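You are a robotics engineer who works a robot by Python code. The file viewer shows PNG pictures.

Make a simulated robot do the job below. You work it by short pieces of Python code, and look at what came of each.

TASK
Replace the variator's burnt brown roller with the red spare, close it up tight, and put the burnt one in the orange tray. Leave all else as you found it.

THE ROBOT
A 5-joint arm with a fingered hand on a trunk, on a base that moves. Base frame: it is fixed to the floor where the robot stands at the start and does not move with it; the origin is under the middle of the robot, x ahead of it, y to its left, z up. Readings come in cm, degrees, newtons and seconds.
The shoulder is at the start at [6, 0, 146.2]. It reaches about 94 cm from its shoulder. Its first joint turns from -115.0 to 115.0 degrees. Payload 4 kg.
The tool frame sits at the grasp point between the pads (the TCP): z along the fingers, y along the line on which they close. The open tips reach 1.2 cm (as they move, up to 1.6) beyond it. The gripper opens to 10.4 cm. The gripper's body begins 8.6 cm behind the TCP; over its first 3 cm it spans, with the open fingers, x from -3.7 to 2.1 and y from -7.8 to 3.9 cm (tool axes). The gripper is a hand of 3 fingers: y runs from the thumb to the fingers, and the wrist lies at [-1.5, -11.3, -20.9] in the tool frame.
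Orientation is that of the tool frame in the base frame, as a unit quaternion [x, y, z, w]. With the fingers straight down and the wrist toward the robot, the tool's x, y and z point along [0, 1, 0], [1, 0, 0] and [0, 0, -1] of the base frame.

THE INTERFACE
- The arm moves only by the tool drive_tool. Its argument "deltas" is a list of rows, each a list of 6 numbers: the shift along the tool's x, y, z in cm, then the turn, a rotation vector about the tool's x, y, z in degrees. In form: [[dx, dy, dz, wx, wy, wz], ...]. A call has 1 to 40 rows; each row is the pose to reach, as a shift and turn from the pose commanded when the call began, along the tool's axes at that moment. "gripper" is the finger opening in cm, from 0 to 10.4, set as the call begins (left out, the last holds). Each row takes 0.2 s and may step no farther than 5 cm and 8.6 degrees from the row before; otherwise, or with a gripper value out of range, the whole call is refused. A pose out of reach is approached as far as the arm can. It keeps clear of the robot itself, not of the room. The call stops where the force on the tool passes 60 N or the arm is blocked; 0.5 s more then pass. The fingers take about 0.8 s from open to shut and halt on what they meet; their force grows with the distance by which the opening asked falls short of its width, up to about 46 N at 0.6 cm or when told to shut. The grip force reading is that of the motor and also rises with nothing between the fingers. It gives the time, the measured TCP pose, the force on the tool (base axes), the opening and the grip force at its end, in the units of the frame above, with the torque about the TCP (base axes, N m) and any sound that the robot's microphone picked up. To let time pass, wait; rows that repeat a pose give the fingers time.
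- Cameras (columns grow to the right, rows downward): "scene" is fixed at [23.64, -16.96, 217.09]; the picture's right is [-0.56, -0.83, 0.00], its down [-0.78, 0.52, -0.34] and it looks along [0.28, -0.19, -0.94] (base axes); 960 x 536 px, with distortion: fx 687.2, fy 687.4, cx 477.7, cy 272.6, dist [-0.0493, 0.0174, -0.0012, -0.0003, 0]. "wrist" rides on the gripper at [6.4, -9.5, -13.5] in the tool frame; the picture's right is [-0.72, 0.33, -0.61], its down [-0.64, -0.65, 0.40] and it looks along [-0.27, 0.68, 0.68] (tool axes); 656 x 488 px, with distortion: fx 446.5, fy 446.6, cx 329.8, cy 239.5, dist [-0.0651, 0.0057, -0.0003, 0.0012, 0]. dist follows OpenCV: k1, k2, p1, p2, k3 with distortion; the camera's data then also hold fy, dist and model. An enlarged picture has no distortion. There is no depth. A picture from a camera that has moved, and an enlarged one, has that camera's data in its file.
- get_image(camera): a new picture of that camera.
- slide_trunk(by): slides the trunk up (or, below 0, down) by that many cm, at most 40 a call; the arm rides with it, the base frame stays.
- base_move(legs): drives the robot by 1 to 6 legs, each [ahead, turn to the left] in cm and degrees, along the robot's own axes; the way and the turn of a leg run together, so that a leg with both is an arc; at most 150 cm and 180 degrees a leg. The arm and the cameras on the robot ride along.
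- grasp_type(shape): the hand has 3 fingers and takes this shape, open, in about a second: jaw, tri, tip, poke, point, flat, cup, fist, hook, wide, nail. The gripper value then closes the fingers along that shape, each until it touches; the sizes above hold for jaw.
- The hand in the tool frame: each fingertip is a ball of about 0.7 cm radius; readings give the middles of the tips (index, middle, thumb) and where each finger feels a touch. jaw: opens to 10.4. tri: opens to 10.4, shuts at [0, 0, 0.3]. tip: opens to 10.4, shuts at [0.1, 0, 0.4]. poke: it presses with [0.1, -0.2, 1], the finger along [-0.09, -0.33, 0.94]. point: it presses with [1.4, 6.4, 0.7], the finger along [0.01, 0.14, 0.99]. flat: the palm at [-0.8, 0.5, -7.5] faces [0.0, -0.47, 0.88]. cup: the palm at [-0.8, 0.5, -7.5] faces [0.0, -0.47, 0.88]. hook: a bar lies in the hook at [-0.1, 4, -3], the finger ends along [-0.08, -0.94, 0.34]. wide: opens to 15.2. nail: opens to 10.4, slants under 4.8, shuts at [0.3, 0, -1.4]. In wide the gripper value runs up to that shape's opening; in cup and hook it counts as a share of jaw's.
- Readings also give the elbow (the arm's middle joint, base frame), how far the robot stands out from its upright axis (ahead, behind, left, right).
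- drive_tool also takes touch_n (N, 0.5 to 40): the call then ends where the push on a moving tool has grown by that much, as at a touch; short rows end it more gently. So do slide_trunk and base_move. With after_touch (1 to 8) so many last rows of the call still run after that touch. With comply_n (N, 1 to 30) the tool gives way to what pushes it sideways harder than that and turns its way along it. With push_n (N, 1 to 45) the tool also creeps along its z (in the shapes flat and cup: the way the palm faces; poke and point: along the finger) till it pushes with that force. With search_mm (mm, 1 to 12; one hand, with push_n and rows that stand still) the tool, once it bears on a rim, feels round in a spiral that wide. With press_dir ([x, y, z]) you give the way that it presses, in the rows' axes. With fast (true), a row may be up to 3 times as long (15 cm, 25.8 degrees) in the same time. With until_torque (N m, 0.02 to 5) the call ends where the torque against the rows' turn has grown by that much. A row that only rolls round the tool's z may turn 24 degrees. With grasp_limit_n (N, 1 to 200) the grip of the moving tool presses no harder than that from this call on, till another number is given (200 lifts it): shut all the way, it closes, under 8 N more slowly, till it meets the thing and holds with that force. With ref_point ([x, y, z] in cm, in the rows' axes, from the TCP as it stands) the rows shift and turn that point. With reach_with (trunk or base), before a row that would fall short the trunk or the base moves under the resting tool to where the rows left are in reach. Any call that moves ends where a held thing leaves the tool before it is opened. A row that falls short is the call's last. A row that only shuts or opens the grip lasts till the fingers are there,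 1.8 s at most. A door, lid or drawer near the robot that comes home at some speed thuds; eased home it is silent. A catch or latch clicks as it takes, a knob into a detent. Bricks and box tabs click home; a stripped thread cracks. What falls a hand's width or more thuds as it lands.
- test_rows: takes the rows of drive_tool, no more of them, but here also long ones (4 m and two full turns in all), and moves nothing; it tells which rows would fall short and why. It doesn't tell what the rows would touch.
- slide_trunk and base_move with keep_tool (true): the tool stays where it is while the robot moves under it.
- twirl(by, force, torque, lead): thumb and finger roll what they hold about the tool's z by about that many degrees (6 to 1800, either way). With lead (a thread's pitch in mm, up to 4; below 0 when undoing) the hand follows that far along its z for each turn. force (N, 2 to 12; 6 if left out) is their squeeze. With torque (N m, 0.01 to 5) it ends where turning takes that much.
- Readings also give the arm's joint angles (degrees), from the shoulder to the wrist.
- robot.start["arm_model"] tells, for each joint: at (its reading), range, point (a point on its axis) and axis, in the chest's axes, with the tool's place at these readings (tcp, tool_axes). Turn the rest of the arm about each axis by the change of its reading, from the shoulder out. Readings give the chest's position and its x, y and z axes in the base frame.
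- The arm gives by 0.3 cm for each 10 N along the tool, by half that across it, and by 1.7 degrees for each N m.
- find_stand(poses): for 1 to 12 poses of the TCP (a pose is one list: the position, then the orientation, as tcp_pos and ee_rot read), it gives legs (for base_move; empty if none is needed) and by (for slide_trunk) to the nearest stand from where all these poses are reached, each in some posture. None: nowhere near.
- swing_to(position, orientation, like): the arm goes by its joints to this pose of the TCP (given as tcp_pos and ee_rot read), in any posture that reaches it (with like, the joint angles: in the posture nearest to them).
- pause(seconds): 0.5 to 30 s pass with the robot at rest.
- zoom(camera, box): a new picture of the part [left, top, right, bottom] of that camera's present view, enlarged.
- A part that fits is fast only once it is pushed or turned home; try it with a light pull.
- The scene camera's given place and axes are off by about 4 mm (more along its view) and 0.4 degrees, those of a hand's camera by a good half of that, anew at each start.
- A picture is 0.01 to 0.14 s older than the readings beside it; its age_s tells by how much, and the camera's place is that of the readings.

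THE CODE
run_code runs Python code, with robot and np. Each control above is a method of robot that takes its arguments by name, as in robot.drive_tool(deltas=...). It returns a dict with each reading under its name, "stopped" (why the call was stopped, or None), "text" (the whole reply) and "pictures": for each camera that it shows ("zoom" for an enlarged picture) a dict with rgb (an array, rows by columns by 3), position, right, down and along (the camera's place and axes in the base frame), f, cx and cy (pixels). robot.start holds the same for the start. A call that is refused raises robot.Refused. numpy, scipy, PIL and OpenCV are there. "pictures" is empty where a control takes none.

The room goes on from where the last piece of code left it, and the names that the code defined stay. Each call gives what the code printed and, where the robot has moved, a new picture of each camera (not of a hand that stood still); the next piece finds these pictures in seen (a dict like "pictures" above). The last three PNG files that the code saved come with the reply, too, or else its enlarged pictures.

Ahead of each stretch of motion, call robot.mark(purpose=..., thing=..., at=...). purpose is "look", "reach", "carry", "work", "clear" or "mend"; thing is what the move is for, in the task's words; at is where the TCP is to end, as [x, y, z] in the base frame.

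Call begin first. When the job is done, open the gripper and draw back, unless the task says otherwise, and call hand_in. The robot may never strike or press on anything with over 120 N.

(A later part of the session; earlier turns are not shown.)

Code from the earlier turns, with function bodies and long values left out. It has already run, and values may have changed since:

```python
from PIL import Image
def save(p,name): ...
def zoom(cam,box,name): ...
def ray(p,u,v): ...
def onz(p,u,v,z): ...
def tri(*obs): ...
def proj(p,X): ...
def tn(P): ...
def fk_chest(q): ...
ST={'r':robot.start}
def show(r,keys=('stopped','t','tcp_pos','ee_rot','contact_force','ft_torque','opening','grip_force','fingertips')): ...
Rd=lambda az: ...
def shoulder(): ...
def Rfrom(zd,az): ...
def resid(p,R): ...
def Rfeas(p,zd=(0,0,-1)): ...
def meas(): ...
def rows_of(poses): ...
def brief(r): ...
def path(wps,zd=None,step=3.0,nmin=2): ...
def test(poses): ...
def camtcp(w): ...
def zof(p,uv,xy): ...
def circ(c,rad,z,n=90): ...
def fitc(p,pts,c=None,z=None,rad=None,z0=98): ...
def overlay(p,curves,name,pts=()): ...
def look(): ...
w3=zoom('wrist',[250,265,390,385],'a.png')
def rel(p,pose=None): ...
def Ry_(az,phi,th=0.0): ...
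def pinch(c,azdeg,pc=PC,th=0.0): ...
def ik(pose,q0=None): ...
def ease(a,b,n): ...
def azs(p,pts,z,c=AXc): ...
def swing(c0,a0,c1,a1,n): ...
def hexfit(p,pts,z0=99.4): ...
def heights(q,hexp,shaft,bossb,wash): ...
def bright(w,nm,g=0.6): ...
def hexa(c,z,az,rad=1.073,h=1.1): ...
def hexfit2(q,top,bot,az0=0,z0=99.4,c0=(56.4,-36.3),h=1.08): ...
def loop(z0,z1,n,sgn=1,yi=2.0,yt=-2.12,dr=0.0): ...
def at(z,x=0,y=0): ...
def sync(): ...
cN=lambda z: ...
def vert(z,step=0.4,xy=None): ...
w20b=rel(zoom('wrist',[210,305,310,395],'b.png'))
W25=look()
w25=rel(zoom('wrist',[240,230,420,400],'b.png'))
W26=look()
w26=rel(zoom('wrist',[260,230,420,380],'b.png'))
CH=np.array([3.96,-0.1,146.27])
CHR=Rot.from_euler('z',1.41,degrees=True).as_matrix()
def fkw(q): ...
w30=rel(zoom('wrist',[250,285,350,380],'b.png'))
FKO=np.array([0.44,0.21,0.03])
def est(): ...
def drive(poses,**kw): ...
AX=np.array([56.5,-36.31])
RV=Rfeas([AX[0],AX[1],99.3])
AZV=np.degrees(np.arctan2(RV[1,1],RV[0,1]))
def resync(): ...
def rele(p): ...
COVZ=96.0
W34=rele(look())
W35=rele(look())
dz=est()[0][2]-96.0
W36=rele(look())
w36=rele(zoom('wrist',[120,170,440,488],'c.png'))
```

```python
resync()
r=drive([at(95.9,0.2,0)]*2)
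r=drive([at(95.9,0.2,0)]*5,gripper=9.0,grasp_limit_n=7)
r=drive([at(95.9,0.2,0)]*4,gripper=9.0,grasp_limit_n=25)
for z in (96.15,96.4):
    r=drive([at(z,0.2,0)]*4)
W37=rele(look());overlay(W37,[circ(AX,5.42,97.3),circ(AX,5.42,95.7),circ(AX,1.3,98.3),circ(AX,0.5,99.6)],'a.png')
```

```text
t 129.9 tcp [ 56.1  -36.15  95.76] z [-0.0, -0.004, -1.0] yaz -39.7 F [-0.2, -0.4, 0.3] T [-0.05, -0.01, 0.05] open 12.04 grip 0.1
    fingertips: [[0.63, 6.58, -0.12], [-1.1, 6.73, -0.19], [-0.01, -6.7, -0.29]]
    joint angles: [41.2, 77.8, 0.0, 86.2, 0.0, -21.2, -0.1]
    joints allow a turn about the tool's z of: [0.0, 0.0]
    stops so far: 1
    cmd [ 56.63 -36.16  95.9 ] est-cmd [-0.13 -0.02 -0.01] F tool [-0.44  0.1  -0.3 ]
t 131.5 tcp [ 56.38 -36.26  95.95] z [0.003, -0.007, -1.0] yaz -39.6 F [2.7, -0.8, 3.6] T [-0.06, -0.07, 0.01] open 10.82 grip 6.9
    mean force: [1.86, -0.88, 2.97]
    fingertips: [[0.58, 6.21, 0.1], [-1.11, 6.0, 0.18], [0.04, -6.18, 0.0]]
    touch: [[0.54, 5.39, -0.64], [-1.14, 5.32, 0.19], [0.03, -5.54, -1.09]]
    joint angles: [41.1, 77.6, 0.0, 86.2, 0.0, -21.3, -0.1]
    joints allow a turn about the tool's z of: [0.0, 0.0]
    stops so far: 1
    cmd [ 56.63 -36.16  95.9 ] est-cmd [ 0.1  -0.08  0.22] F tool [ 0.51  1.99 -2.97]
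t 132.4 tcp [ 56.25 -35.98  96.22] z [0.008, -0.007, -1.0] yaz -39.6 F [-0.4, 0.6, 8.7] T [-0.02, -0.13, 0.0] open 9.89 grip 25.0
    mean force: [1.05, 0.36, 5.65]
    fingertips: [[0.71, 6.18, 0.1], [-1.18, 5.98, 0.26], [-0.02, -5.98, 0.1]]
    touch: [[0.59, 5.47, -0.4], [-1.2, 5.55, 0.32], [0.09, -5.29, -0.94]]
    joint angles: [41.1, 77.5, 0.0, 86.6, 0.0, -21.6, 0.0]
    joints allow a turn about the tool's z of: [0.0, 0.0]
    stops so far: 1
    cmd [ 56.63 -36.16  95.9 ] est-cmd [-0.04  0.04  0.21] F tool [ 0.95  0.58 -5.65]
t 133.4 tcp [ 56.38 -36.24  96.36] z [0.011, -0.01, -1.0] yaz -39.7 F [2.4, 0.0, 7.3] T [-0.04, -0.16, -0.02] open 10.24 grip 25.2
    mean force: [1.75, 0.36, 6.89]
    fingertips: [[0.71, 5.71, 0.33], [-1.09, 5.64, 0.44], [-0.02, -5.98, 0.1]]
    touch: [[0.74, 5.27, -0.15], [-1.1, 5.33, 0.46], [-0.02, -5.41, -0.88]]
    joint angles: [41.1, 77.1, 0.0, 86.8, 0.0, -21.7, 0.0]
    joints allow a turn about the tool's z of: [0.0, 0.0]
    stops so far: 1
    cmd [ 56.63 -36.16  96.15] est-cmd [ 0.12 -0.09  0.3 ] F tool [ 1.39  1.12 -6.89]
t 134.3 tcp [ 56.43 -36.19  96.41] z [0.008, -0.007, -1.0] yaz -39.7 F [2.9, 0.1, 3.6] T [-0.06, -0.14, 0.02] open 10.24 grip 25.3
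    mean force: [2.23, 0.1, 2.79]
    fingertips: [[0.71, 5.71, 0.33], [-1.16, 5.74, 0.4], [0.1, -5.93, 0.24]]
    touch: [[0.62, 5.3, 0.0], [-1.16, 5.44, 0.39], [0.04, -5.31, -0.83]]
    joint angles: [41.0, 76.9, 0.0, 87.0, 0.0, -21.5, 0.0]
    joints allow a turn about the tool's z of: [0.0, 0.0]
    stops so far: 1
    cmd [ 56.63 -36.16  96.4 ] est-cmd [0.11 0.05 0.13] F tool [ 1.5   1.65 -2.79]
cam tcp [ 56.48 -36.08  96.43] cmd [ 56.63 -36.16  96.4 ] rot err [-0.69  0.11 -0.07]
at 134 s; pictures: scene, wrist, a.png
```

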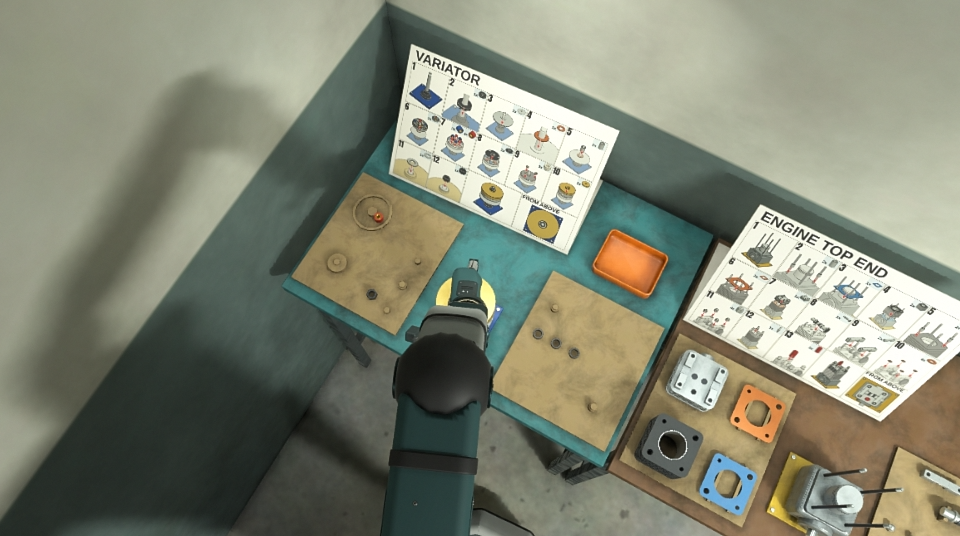

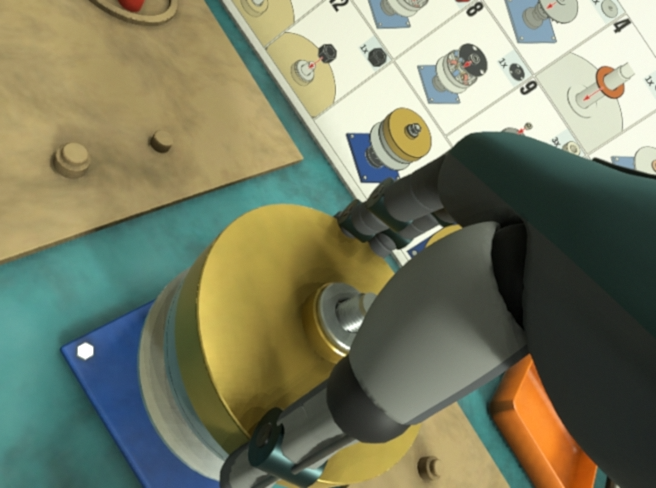

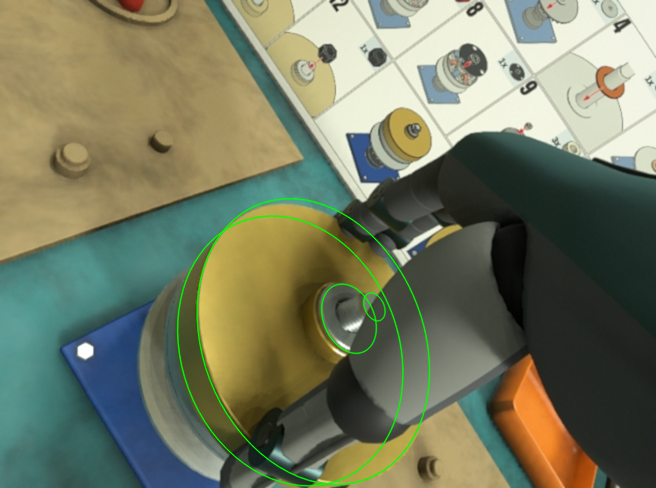

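```python
for z in (96.65,96.9,97.15):
    r=drive([at(z,0.15,0.05)]*4)
    if abs(r['fingertips'][0][1]-r['fingertips'][2][1])<11.0: break
W38=rele(look());overlay(W38,[circ(AX,5.42,97.3),circ(AX,5.42,95.7),circ(AX,1.3,98.3),circ(AX,0.5,99.6)],'a.png')
```

```text
t 136.1 tcp [ 56.36 -36.15  96.45] z [0.004, -0.005, -1.0] yaz -39.6 F [2.3, 2.2, 0.7] T [-0.04, -0.12, 0.02] open 10.21 grip 24.3
    mean force: [2.33, 1.51, 1.33]
    fingertips: [[0.71, 5.71, 0.33], [-1.16, 5.74, 0.4], [0.1, -5.93, 0.24]]
    touch: [[0.59, 5.32, 0.09], [-1.17, 5.37, 0.39], [0.15, -5.3, -0.78]]
    joint angles: [41.1, 76.8, 0.0, 87.1, 0.0, -21.3, 0.0]
    joints allow a turn about the tool's z of: [0.0, 0.0]
    stops so far: 1
    cmd [ 56.63 -36.23  96.65] est-cmd [-0.02  0.09 -0.1 ] F tool [ 2.65  0.83 -1.33]
t 137.0 tcp [ 56.37 -36.16  96.62] z [0.003, -0.007, -1.0] yaz -39.6 F [1.9, 3.3, 0.7] T [-0.08, -0.12, 0.02] open 9.75 grip 25.2
    mean force: [2.05, 3.16, 0.19]
    fingertips: [[0.71, 5.6, 0.29], [-1.16, 5.74, 0.4], [0.15, -5.79, 0.24]]
    touch: [[0.51, 5.41, 0.24], [-1.19, 5.46, 0.41], [0.25, -5.25, -0.78]]
    joint angles: [41.1, 76.4, 0.0, 87.4, 0.0, -21.1, -0.1]
    joints allow a turn about the tool's z of: [0.0, 0.0]
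    stops so far: 1
    cmd [ 56.63 -36.23  96.9 ] est-cmd [-0.03  0.09 -0.11] F tool [ 3.74 -0.44 -0.19]
t 138.3 tcp [ 55.86 -35.86  97.82] z [0.022, -0.014, -1.0] yaz -39.8 F [-10.6, 10.9, 20.9] T [-0.33, -0.74, -0.03] open 8.74 grip 5.8
    mean force: [-10.65, 12.59, 19.62]
    fingertips: [[0.57, 3.36, 0.62], [-1.08, 4.54, 0.42], [0.22, -5.04, 0.4]]
    touch: [[0.92, 3.79, 1.28], -, [0.17, -4.86, 0.27]]
    joint angles: [41.1, 75.0, 0.0, 89.5, 0.0, -22.9, 0.2]
    joints allow a turn about the tool's z of: [0.0, 0.0]
    stops so far: 1
    cmd [ 56.63 -36.23  97.15] est-cmd [-0.11  0.18  0.53] F tool [  2.87 -16.24 -19.62]
cam tcp [ 56.12 -35.88  97.9 ] cmd [ 56.63 -36.23  97.15] rot err [-1.71  0.18 -0.02]
at 138 s; pictures: scene, wrist, a.png
```

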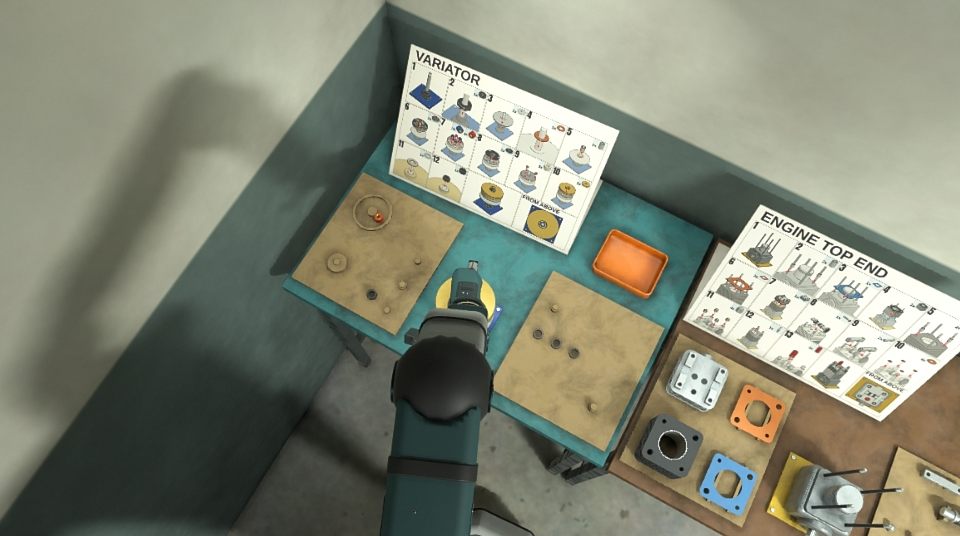

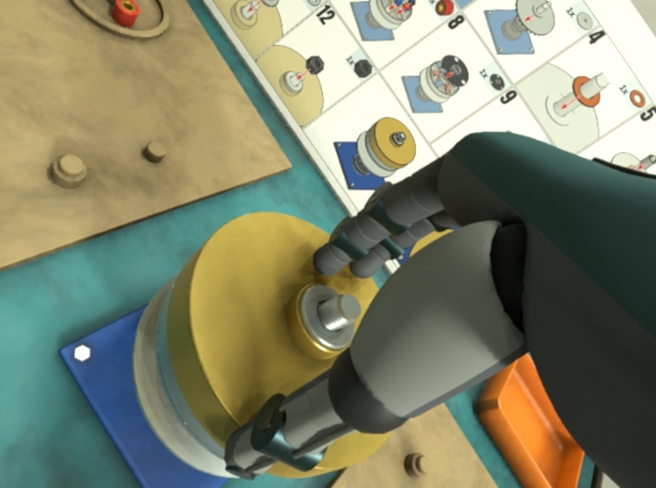

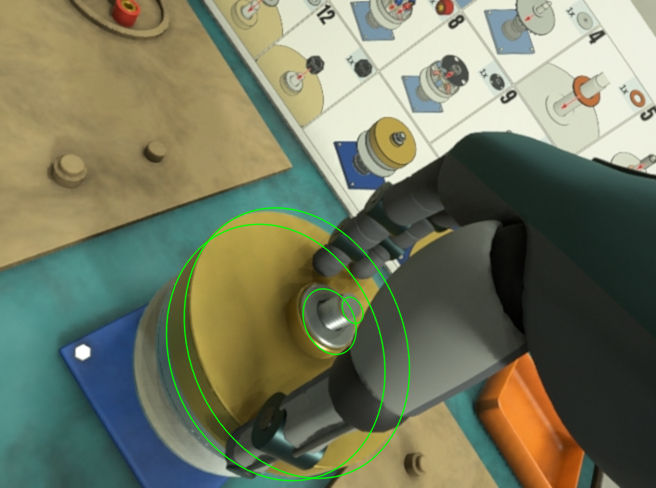

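```python
r=drive([at(z,0.15,0) for z in (97.4,97.6,97.8,98.3,98.9,99.4)],gripper=12.0)
def tool_plane(p,u,v,x):
    q=rel(p,(np.zeros(3),np.eye(3)));o,d=ray(q,u,v);return o+d*(x-o[0])/d[0]
for xx in (0.9,1.1,1.3):
    print(xx,'thumb IP (nail 4.2)',tool_plane(W26,281,430,xx),'(nail 4.0)',tool_plane(W25,286,413,xx),'(tip 3)',tool_plane(w3,213,447,xx), 'wide',tool_plane(W37,266,430,xx))
for xx in (0.7,0.9,1.1): print(xx,'index DIP nail',tool_plane(w26,385,5,xx))
for xx in (-0.3,-0.1,0.1): print(xx,'middle DIP',tool_plane(w26,452,213,xx),tool_plane(w26,412,263,xx),tool_plane(w26,497,167,xx),'middle PIP',tool_plane(w26,515,45,xx))
for xx in (0.1,): print('index tip end',tool_plane(w25,352,125,xx),tool_plane(w25,385,152,xx),tool_plane(w25,425,147,xx),'thumb',tool_plane(w25,290,323,xx),tool_plane(w25,222,365,xx))
W39=rele(look());overlay(W39,[circ(AX,5.42,97.3),circ(AX,5.42,95.7),circ(AX,1.3,98.3),circ(AX,0.5,99.6)],'a.png')
im=Image.fromarray(np.array(W25['rgb']).astype(np.uint8)).crop((240,150,480,480)).resize((720,990),Image.LANCZOS);bright({'rgb':np.array(im)},'b.png',0.5)
```

```text
t 141.2 tcp [ 56.25 -36.22  99.24] z [-0.0, -0.004, -1.0] yaz -39.7 F [0.6, 0.5, 0.3] T [-0.01, -0.01, -0.03] open 11.95 grip 0.1
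    fingertips: [[0.63, 6.68, -0.21], [-1.11, 6.69, -0.09], [0.02, -6.72, -0.31]]
    joint angles: [41.3, 72.3, 0.0, 90.9, 0.0, -20.4, -0.2]
    joints allow a turn about the tool's z of: [0.0, 0.0]
    stops so far: 1
    cmd [ 56.6  -36.19  99.4 ] est-cmd [-0.19 -0.05 -0.08] F tool [ 0.77  0.14 -0.3 ]
0.9 thumb IP (nail 4.2) [ 0.9  -5.22 -2.64] (nail 4.0) [ 0.9  -4.7  -2.51] (tip 3) [ 0.9  -3.31 -1.84] wide [ 0.9  -5.13 -1.78]
1.1 thumb IP (nail 4.2) [ 1.1  -5.38 -3.04] (nail 4.0) [ 1.1  -4.87 -2.91] (tip 3) [ 1.1  -3.53 -2.26] wide [ 1.1  -5.28 -2.21]
1.3 thumb IP (nail 4.2) [ 1.3  -5.53 -3.43] (nail 4.0) [ 1.3  -5.05 -3.31] (tip 3) [ 1.3  -3.76 -2.68] wide [ 1.3  -5.44 -2.63]
0.7 index DIP nail [ 0.7   3.94 -1.57]
0.9 index DIP nail [ 0.9   3.46 -1.99]
1.1 index DIP nail [ 1.1   2.99 -2.41]
-0.3 middle DIP [-0.3   0.42 -3.13] [-0.3  -0.12 -2.71] [-0.3   0.86 -3.68] middle PIP [-0.3   3.11 -3.25]
-0.1 middle DIP [-0.1   0.13 -3.44] [-0.1  -0.4  -3.03] [-0.1   0.55 -3.97] middle PIP [-0.1   2.73 -3.55]
0.1 middle DIP [ 0.1  -0.17 -3.75] [ 0.1  -0.68 -3.35] [ 0.1   0.24 -4.26] middle PIP [ 0.1   2.36 -3.86]
index tip end [ 0.1   2.58 -0.27] [ 0.1   1.41 -1.57] [ 0.1   1.06 -2.53] thumb [ 0.1  -1.26 -0.96] [ 0.1  -1.54  0.38]
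cam tcp [ 56.21 -36.26  99.22] cmd [ 56.6  -36.19  99.4 ] rot err [-0.28 -0.1  -0.07]
at 141 s; pictures: scene, wrist, a.png, b.png
```

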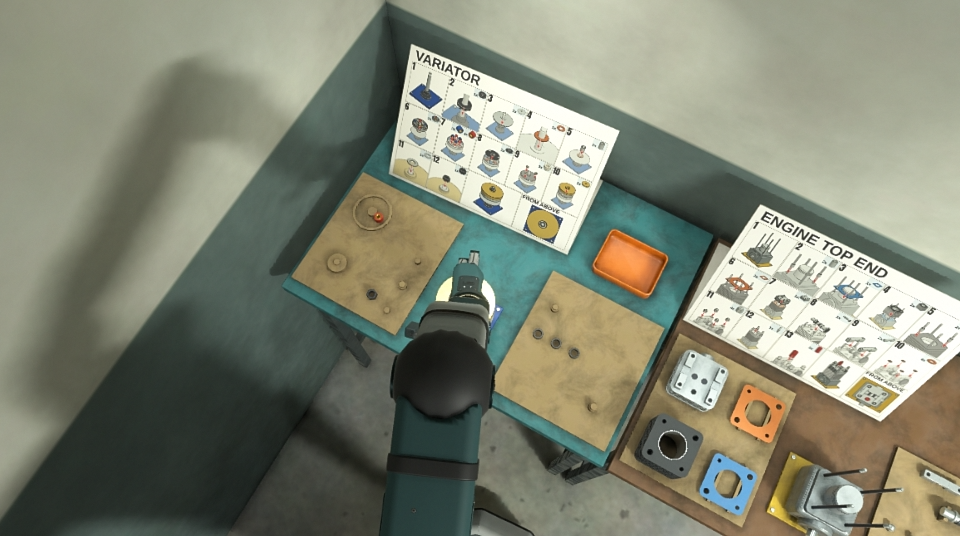

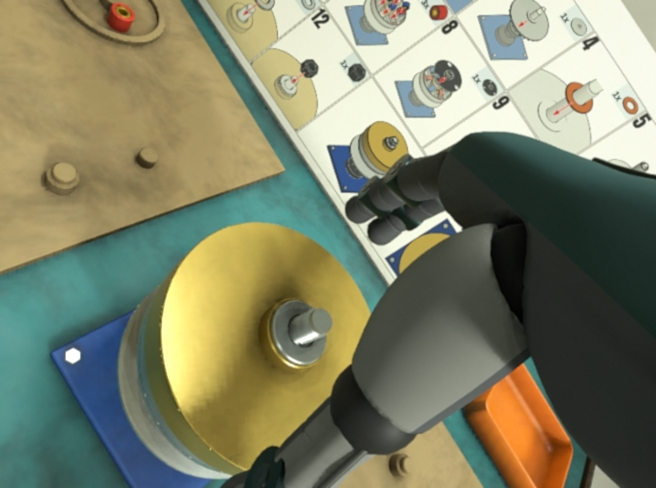

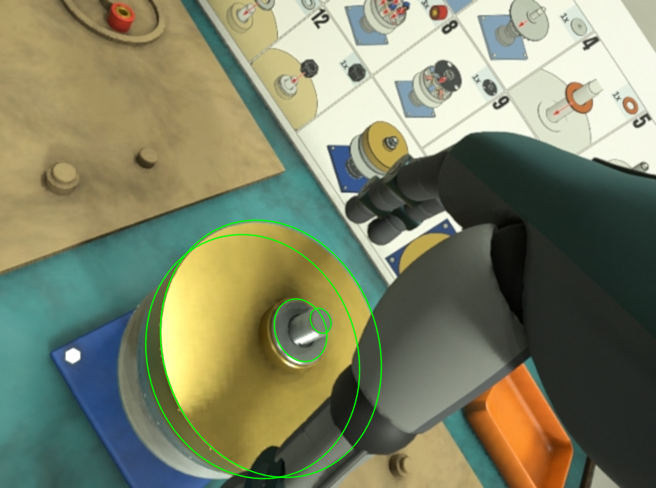

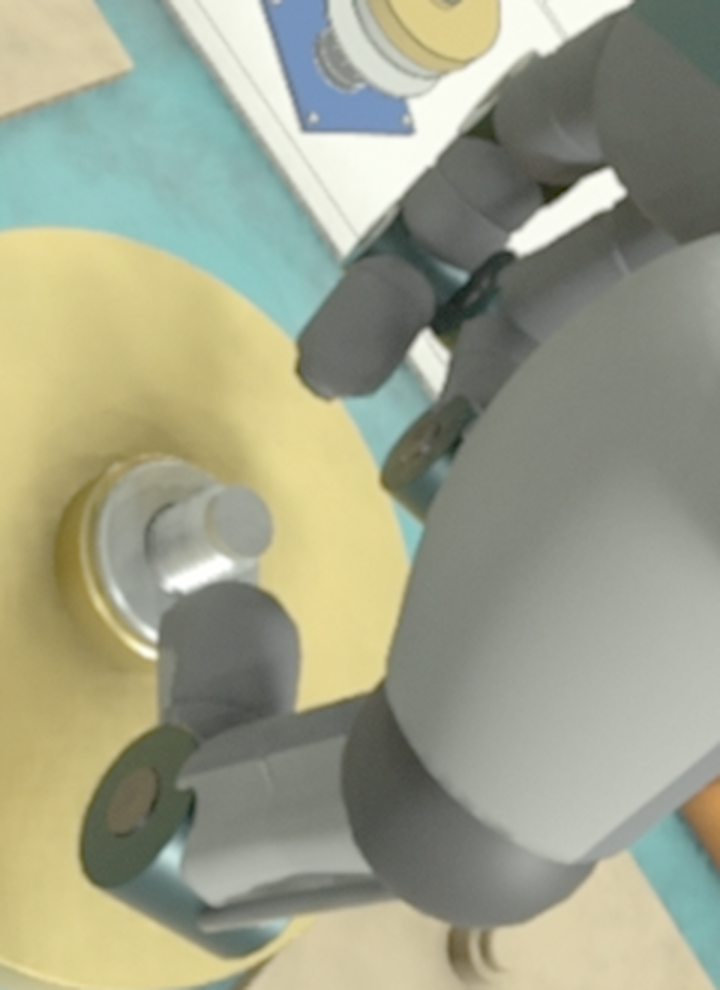

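```python
PCN=np.array([0.13,0,-1.55])
resync()
robot.mark(purpose='reach',thing="variator's cover",at=pinch([AX[0],AX[1],97.8],-70,PCN)[0][0].round(1).tolist())
r=robot.grasp_type(shape='nail');ST['r']=r
def swingn(c0,a0,c1,a1,n,pc=PCN):
    return [pinch(np.array(c0)+(np.array(c1)-np.array(c0))*u,a0+(a1-a0)*u,pc)[0] for u in ease(0,1,n)]
def pn(z,az=-70,xy=None,pc=PCN):
    xy=AX if xy is None else xy
    return pinch([xy[0],xy[1],z],az,pc)[0]
c0=ST['cmd'][0]+ST['cmd'][1]@PCN;print(c0)
r=drive(swingn(c0,AZV,[AX[0],AX[1],99.8],-70,8),gripper=4.2)
w40=rele(zoom('wrist',[240,230,420,400],'a.png'));overlay(w40,[circ(AX,1.48,97.3),circ(AX,1.3,98.3),circ(AX,0.5,99.6)],'a.png',[est()[0]+est()[1]@np.array(t) for t in r['fingertips']])
r=drive([pn(z) for z in np.r_[99.3,98.8,98.4,np.arange(98.2,97.3,-0.15)]],touch_n=3)
w41=rele(zoom('wrist',[240,230,420,400],'b.png'));bright(w41,'b.png');print(est()[0]+est()[1]@PCN)
```

```text
[ 56.48 -36.14 100.87]
t 144.2 tcp [ 56.73 -36.05  98.24] z [0.387, 0.145, -0.91] yaz -70.0 F [0.2, 0.4, -0.5] T [-0.04, 0.0, -0.02] open 4.24 grip 0.0
    fingertips: [[0.13, 2.8, -1.42], [-0.87, -0.31, -4.7], [0.07, -2.87, -1.47]]
    joint angles: [42.6, 76.1, 0.0, 92.9, 0.0, -32.1, 37.2]
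    joints allow a turn about the tool's z of: [0.0, 0.0]
    stops so far: 1
    cmd [ 56.99 -36.13  98.34] est-cmd [-0.02  0.06 -0.08] F tool [ 0.09 -0.31  0.59]
t 146.4 tcp [ 56.78 -36.19  96.39] z [0.388, 0.143, -0.911] yaz -70.1 F [-0.1, 0.5, 1.1] T [0.0, -0.02, -0.01] open 4.16 grip 0.0
    fingertips: [[0.13, 2.8, -1.42], [-0.87, -0.31, -4.7], [0.07, -2.87, -1.47]]
    touch: [[-0.26, 2.38, -0.63], -, -]
    joint angles: [42.6, 79.2, 0.0, 90.0, 0.0, -32.3, 37.1]
    joints allow a turn about the tool's z of: [0.0, 0.0]
    stops so far: 1
    stopped in row 8: the force on the tool changed by as much as was asked; the commanded pose now lies on the row's line, as far along as the tool got
    cmd [ 56.99 -36.13  96.38] est-cmd [0.03 0.01 0.  ] F tool [ 0.53 -0.5  -0.97]
[ 56.53 -36.3   97.85]
at 146 s; pictures: scene, wrist, a.png, b.png
```

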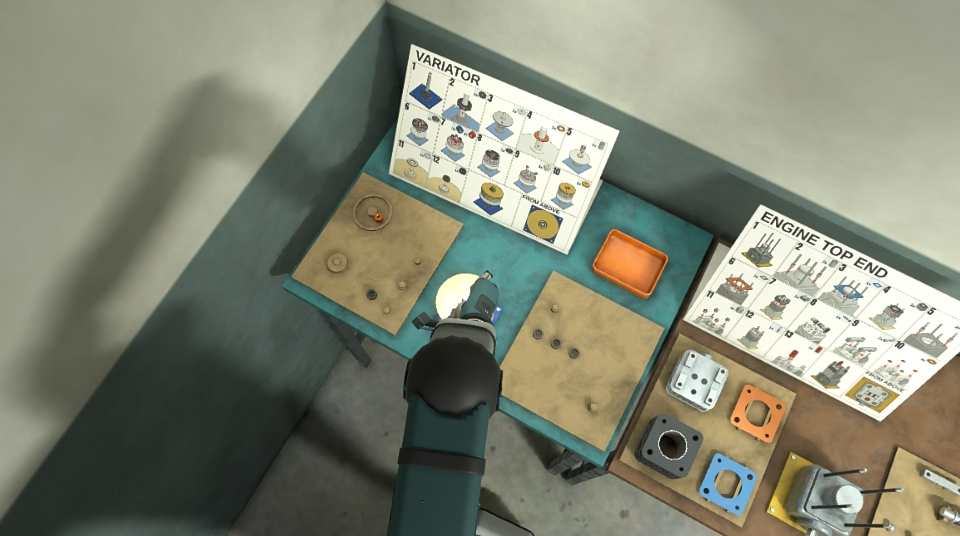

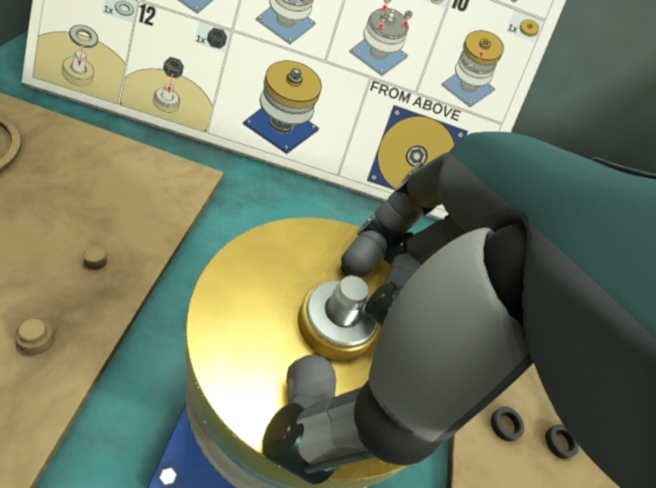

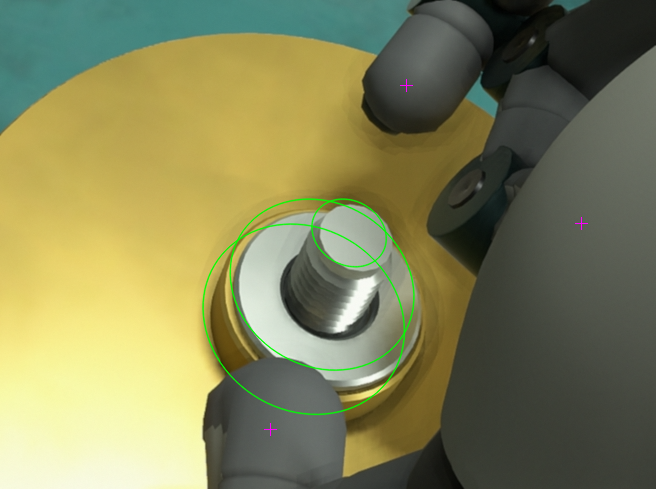

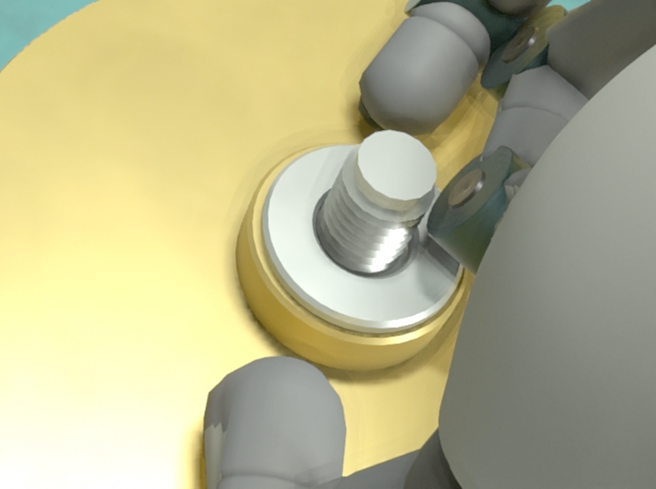

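```python
resync()
r=drive([pn(97.75,xy=AX+[0.03,-0.03])]*2+[pn(97.65,xy=AX+[0.03,-0.03])]*4,gripper=0,grasp_limit_n=12)
w42=rele(zoom('wrist',[240,230,420,400],'a.png'));bright(w42,'a.png')
robot.mark(purpose='carry',thing="variator's cover with its washer",at=[36.7,-57.7,87.2])
r=drive([pn(z,xy=AX+[0.03,-0.03]) for z in (97.8,98.0,98.25,98.5,98.7,98.7,98.7,98.7)])
w43=rele(zoom('wrist',[240,230,420,400],'b.png'));bright(w43,'b.png')
```

```text
t 148.1 tcp [ 56.65 -36.17  96.35] z [0.392, 0.139, -0.909] yaz -70.0 F [1.2, -2.4, 3.0] T [0.01, 0.02, 0.03] open 2.48 grip 11.6
    mean force: [1.29, -2.26, 1.96]
    fingertips: [[0.29, 1.99, -1.42], [-0.88, -0.22, -5.38], [0.28, -2.14, -1.53]]
    touch: [[-0.1, 1.41, -0.97], -, [-0.11, -1.58, -1.15]]
    joint angles: [42.6, 79.4, 0.0, 90.0, 0.0, -33.1, 37.1]
    joints allow a turn about the tool's z of: [0.0, 0.0]
    stops so far: 1
    cmd [ 57.02 -36.16  96.19] est-cmd [ 0.06 -0.01  0.2 ] F tool [ 1.21  2.56 -1.6 ]
t 149.8 tcp [ 56.77 -36.17  96.98] z [0.394, 0.139, -0.909] yaz -70.0 F [1.8, -3.0, -2.2] T [0.02, 0.02, 0.03] open 2.31 grip 11.7
    mean force: [1.27, -3.22, -1.92]
    fingertips: [[0.22, 1.91, -1.2], [-0.88, -0.29, -5.82], [0.15, -2.03, -1.48]]
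    touch: [[0.01, 1.39, -0.84], -, [-0.1, -1.58, -0.9]]
    joint angles: [42.5, 78.0, 0.0, 91.4, 0.0, -33.0, 37.2]
    joints allow a turn about the tool's z of: [0.0, 0.0]
    stops so far: 1
    cmd [ 57.02 -36.16  97.24] est-cmd [ 0.05  0.14 -0.04] F tool [-0.71  3.46  1.79]
at 150 s; pictures: scene, wrist, a.png, b.png
```

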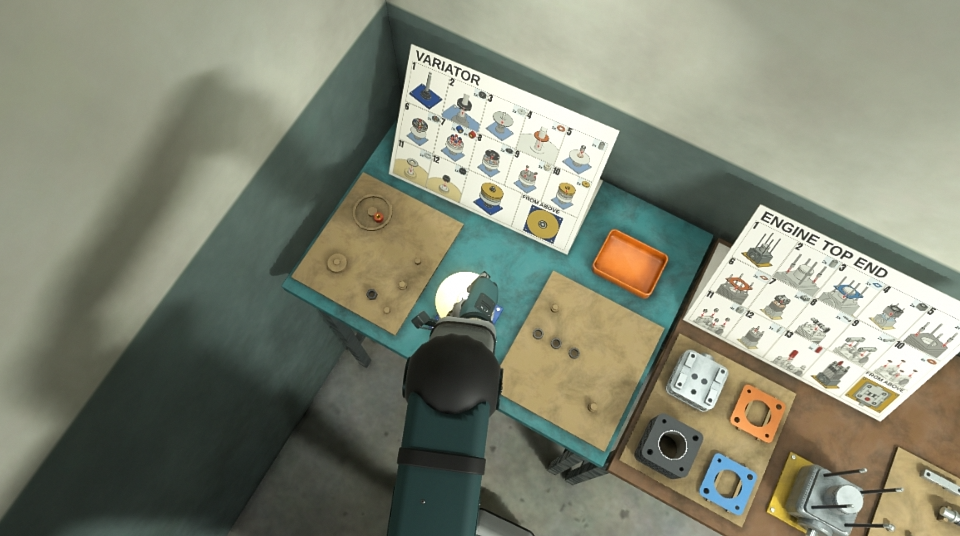

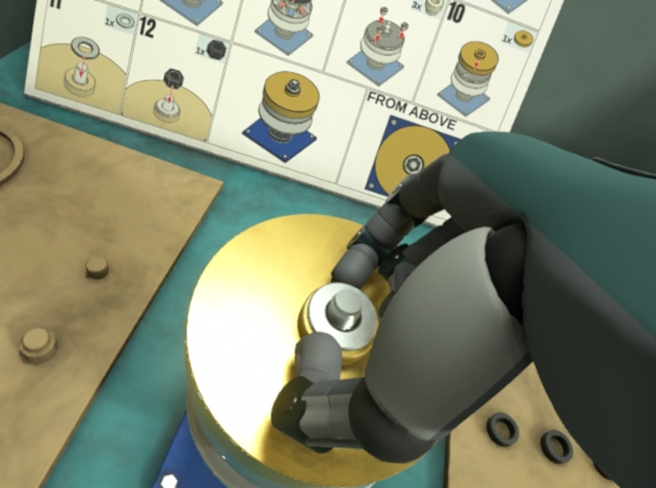

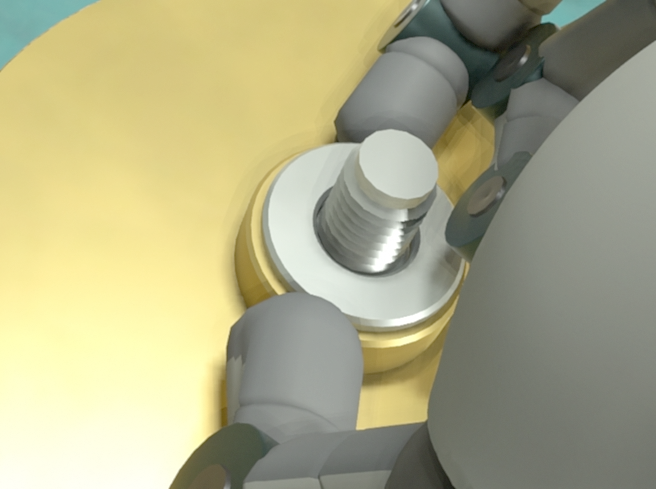

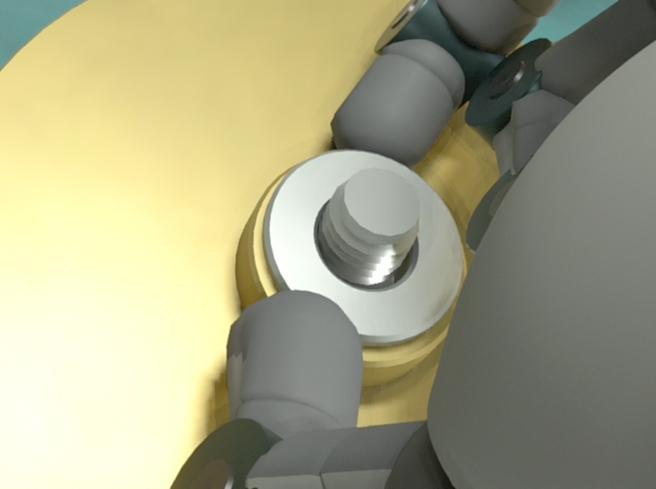

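```python
yv=ST['cmd'][1][:,1]
CXY=AX+[0.03,-0.03]+0.2*yv[:2];print(CXY)
r=drive([pn(z,xy=CXY) for z in (98.9,99.2,99.5,99.8,100.0,100.0,100.0,100.0)])
w44=rele(zoom('wrist',[240,230,420,400],'b.png'));bright(w44,'b.png')
```

```text
[ 56.6  -36.53]
t 151.6 tcp [ 56.87 -36.26  98.38] z [0.393, 0.137, -0.909] yaz -70.0 F [0.1, 0.8, -0.3] T [0.01, 0.01, 0.01] open 1.93 grip 11.4
    mean force: [0.04, -0.04, 0.13]
    fingertips: [[0.38, 1.59, -1.38], [-0.88, -0.29, -5.82], [0.32, -1.84, -1.49]]
    touch: [[0.01, 1.2, -0.81], -, [-0.14, -1.33, -0.66]]
    joint angles: [42.7, 75.9, 0.0, 92.9, 0.0, -32.5, 37.1]
    joints allow a turn about the tool's z of: [0.0, 0.0]
    stops so far: 1
    cmd [ 57.09 -36.35  98.53] est-cmd [0.03 0.01 0.03] F tool [ 0.08  0.05 -0.11]
at 152 s; pictures: scene, wrist, b.png
```

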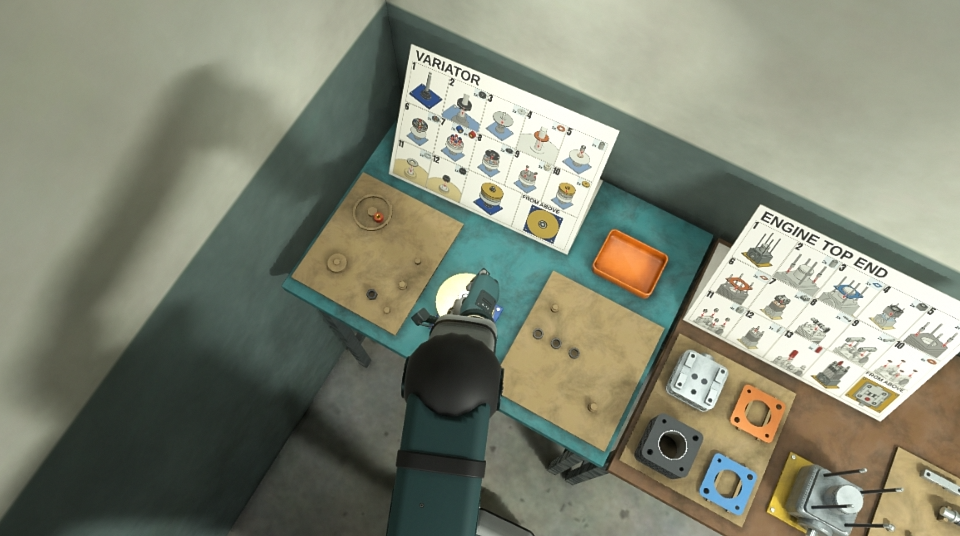

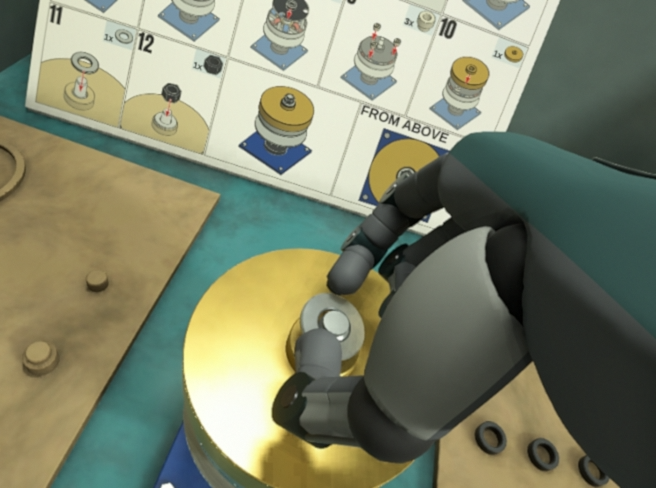

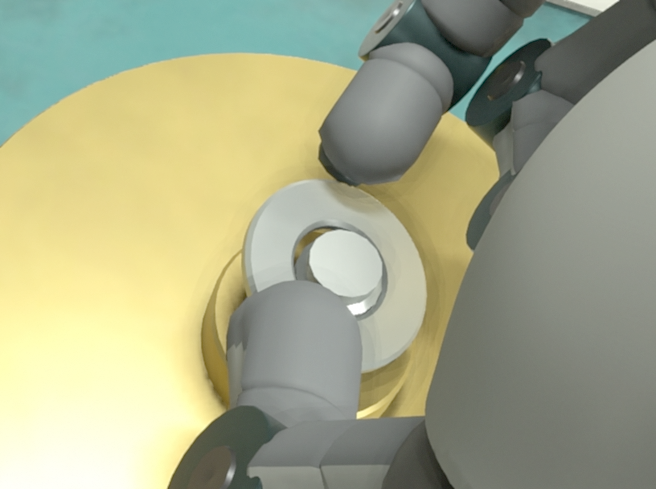

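```python
robot.mark(purpose='mend',thing="variator's cover with its washer",at=pn(97.6)[0].round(1).tolist())
CXY=AX+0.17*yv[:2]
r=drive([pn(z,xy=CXY) for z in (99.7,99.4,99.15,99.05)])
r=drive([pn(99.05,xy=CXY)]*3+[pn(z,xy=CXY) for z in (98.7,98.3,98.0,97.85,97.7,97.6,97.6)],gripper=4.0)
w45=rele(zoom('wrist',[240,230,420,400],'a.png'));bright(w45,'a.png')
```

```text
t 152.6 tcp [ 56.8  -36.45  97.52] z [0.392, 0.139, -0.909] yaz -70.0 F [0.7, -0.2, 0.7] T [-0.02, -0.02, 0.02] open 1.85 grip 12.2
    fingertips: [[0.23, 1.63, -1.28], [-0.88, -0.29, -5.82], [0.3, -1.88, -1.4]]
    touch: [[-0.06, 1.23, -0.68], -, [-0.13, -1.29, -0.7]]
    joint angles: [42.6, 77.4, 0.0, 91.7, 0.0, -32.7, 37.1]
    joints allow a turn about the tool's z of: [0.0, 0.0]
    stops so far: 1
    cmd [ 57.05 -36.29  97.58] est-cmd [0.06 0.09 0.01] F tool [ 0.83  0.43 -0.39]
t 155.7 tcp [ 56.83 -36.25  96.35] z [0.394, 0.137, -0.909] yaz -70.0 F [-0.2, -0.3, 5.5] T [0.04, 0.06, 0.0] open 4.02 grip 0.1
    fingertips: [[0.1, 2.7, -1.39], [-0.86, -0.4, -4.81], [0.3, -2.73, -1.47]]
    touch: [[-0.31, 2.21, -0.73], -, [-0.2, -3.05, -0.75]]
    joint angles: [42.6, 79.5, 0.0, 89.7, 0.0, -33.0, 37.1]
    joints allow a turn about the tool's z of: [0.0, 0.0]
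    stops so far: 1
    cmd [ 57.05 -36.29  96.13] est-cmd [0.15 0.02 0.25] F tool [ 2.01  0.21 -5.13]
at 156 s; pictures: scene, wrist, a.png
```

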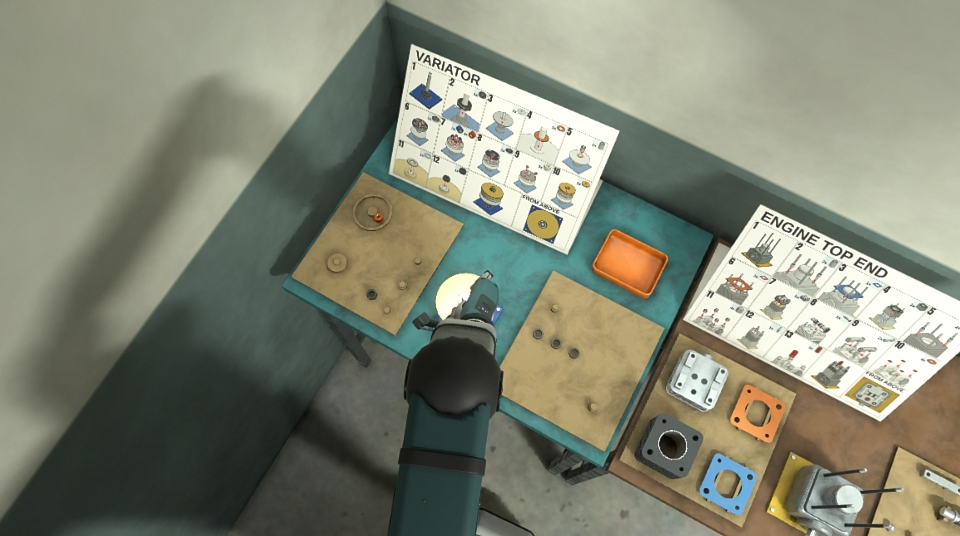

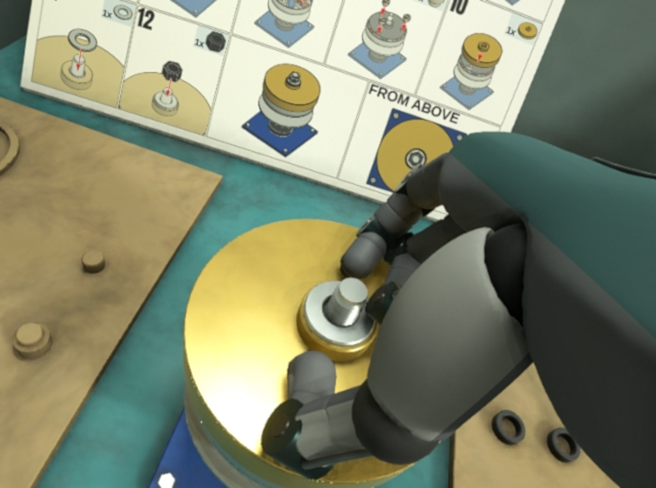

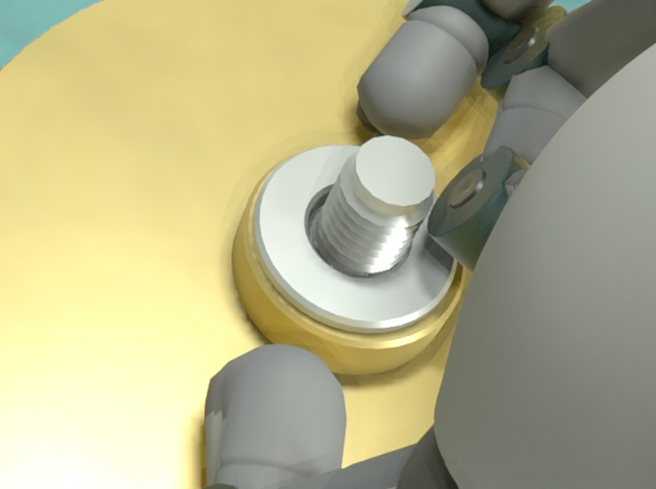

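```python
c,z,rr,e=fitc(w45,[(233,262),(245,310),(280,352),(335,374),(390,370),(435,345)],rad=1.48,z0=97.2);print(c,z,e)
c,z,rr,e=fitc(w45,[(233,262),(245,310),(280,352),(335,374),(390,370),(435,345)],z=97.15);print(c,z,rr,e)
P,R=est();tips=[P+R@np.array(t) for t in ST['r']['fingertips']];print(tips[0],tips[2],(tips[0]+tips[2])/2)
print(tri((w45,395,171),(w40,353,239),(rele(w20b) if False else w20b,420,195),(w30,440,183)))
```

```text
[ 56.48 -36.27] 97.34 0.032
[ 56.51 -36.39] 97.15 1.498 0.032
[ 57.66 -38.97  97.71] [ 55.94 -33.82  97.83] [ 56.8  -36.39  97.77]
(array([ 56.29, -35.64, 100.54]), [0.07, 0.07, 0.05, 0.03])
at 156 s; pictures: none, as the robot has not moved
```

```python
CXY=np.array([56.44,-36.48])
r=drive([pn(97.6,xy=CXY)]*7,gripper=0,grasp_limit_n=28)
w46=rele(zoom('wrist',[240,230,420,400],'a.png'));bright(w46,'a.png')
robot.mark(purpose='carry',thing="variator's cover with its washer",at=[36.7,-57.7,87.2])
r=drive([pn(z,xy=CXY) for z in (97.8,98.0,98.25,98.5,98.7,98.7,98.7,98.7)])
w47=rele(zoom('wrist',[240,230,420,400],'b.png'));bright(w47,'b.png')
```

```text
t 157.5 tcp [ 56.55 -36.22  96.28] z [0.389, 0.138, -0.911] yaz -70.0 F [-0.8, -0.5, 5.2] T [0.05, 0.03, 0.04] open 2.28 grip 28.1
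    mean force: [-0.1, 0.16, 5.34]
    fingertips: [[0.22, 1.79, -1.42], [-0.88, -0.27, -5.17], [0.33, -1.98, -1.46]]
    touch: [[-0.13, 1.36, -0.93], -, [-0.05, -1.35, -0.87]]
    joint angles: [42.7, 79.4, 0.0, 89.8, 0.0, -32.6, 37.0]
    joints allow a turn about the tool's z of: [0.0, 0.0]
    stops so far: 1
    cmd [ 56.93 -36.3   96.13] est-cmd [0.1  0.03 0.2 ] F tool [ 2.16 -0.18 -4.88]
t 159.5 tcp [ 56.52 -36.25  97.04] z [0.387, 0.144, -0.911] yaz -69.9 F [-1.8, -0.5, -0.8] T [-0.03, -0.05, -0.02] open 2.18 grip 28.1
    mean force: [-0.84, 0.24, -1.46]
    fingertips: [[0.4, 1.8, -1.35], [-0.88, -0.14, -5.86], [0.22, -1.88, -1.53]]
    touch: [[0.0, 1.41, -0.91], -, [-0.04, -1.32, -0.99]]
    joint angles: [42.7, 77.9, 0.0, 91.2, 0.0, -32.5, 37.0]
    joints allow a turn about the tool's z of: [0.0, 0.0]
    stops so far: 1
    cmd [ 56.93 -36.3   97.23] est-cmd [0.09 0.05 0.01] F tool [-1.25 -0.51  1.04]
at 160 s; pictures: scene, wrist, a.png, b.png
```

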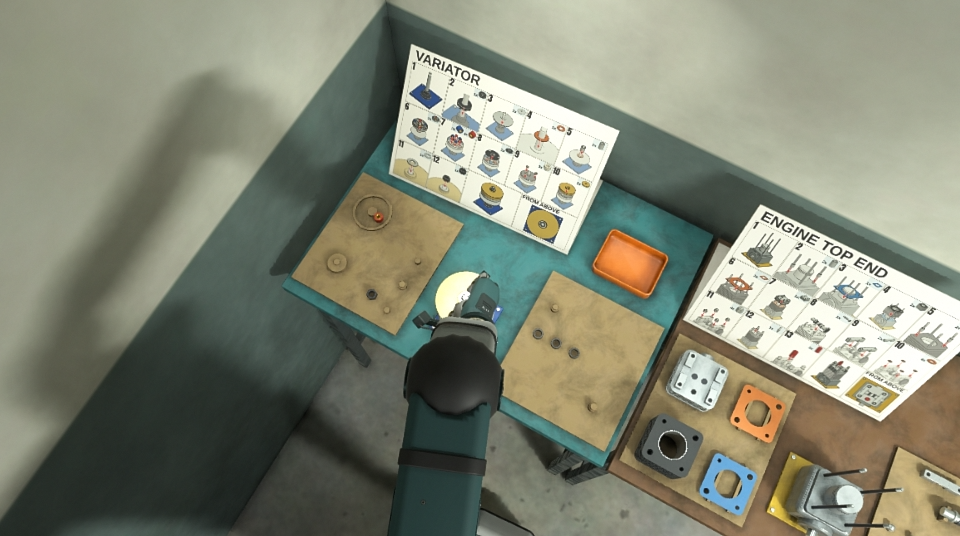

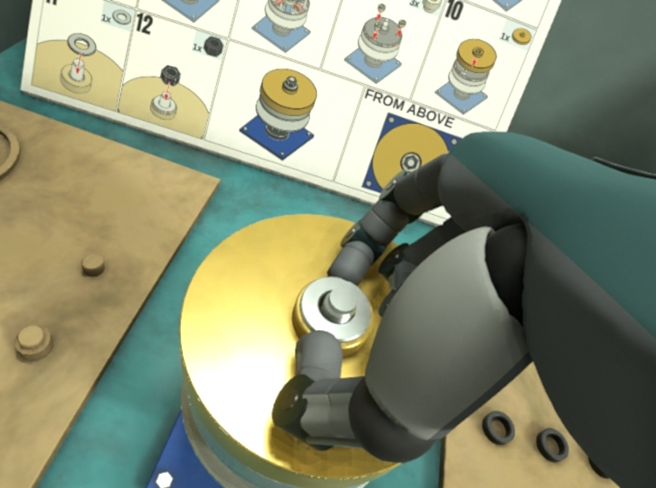

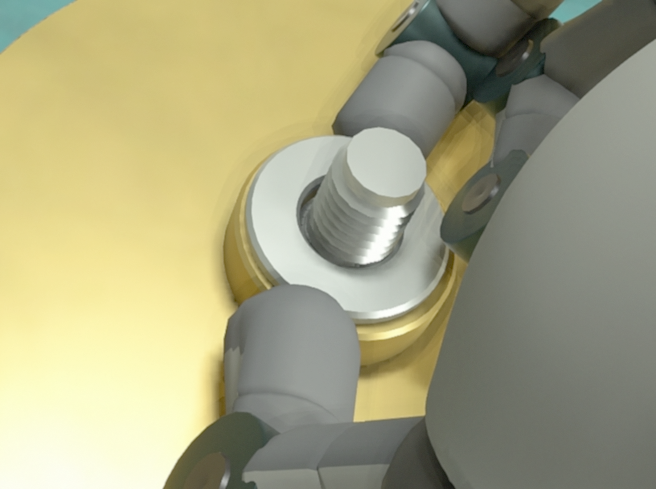

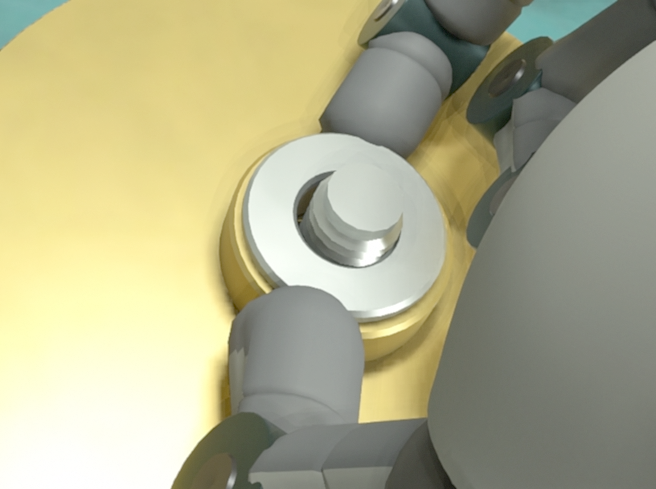

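```python
r=drive([pn(z,xy=CXY) for z in (98.9,99.15,99.4,99.65,99.9,99.9,99.9,99.9)])
w48=rele(zoom('wrist',[240,230,420,400],'a.png'));bright(w48,'a.png')
ok=r['mean force'][2]<-0.7 and r['fingertips'][0][1]-r['fingertips'][2][1]>3.55
print(ok)
if ok:
    r=drive([pn(z,xy=CXY) for z in (100.15,100.4,100.7,101.0,101.3,101.3,101.3,101.3)])
    w49=rele(zoom('wrist',[240,230,420,400],'b.png'));bright(w49,'b.png')
```

```text
t 161.2 tcp [ 56.49 -36.22  98.4 ] z [0.387, 0.144, -0.911] yaz -69.9 F [0.8, -0.3, -1.8] T [0.03, 0.0, 0.02] open 2.16 grip 27.7
    mean force: [-0.01, -0.22, -1.01]
    fingertips: [[0.4, 1.8, -1.35], [-0.88, -0.14, -5.86], [0.39, -2.08, -1.49]]
    touch: [[0.07, 1.41, -0.83], -, [0.1, -1.37, -0.82]]
    joint angles: [42.7, 75.8, 0.0, 93.2, 0.0, -32.3, 37.0]
    joints allow a turn about the tool's z of: [0.0, 0.0]
    stops so far: 1
    cmd [ 56.93 -36.3   98.43] est-cmd [-0.    0.13  0.05] F tool [-0.49  0.2   0.89]
True
t 162.9 tcp [ 56.85 -36.35  99.79] z [0.387, 0.144, -0.911] yaz -69.9 F [-0.1, -0.6, -1.2] T [0.01, 0.01, -0.01] open 2.16 grip 27.8
    mean force: [0.02, -0.17, -1.23]
    fingertips: [[0.4, 1.8, -1.35], [-0.88, -0.14, -5.86], [0.39, -2.08, -1.49]]
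    touch: [[0.14, 1.38, -0.88], -, [0.11, -1.38, -0.89]]
    joint angles: [42.7, 73.5, 0.0, 95.0, 0.0, -31.8, 37.0]
    joints allow a turn about the tool's z of: [0.0, 0.0]
    stops so far: 1
    cmd [ 56.93 -36.3   99.83] est-cmd [0.06 0.07 0.09] F tool [-0.54  0.17  1.1 ]
at 163 s; pictures: scene, wrist, a.png, b.png
```

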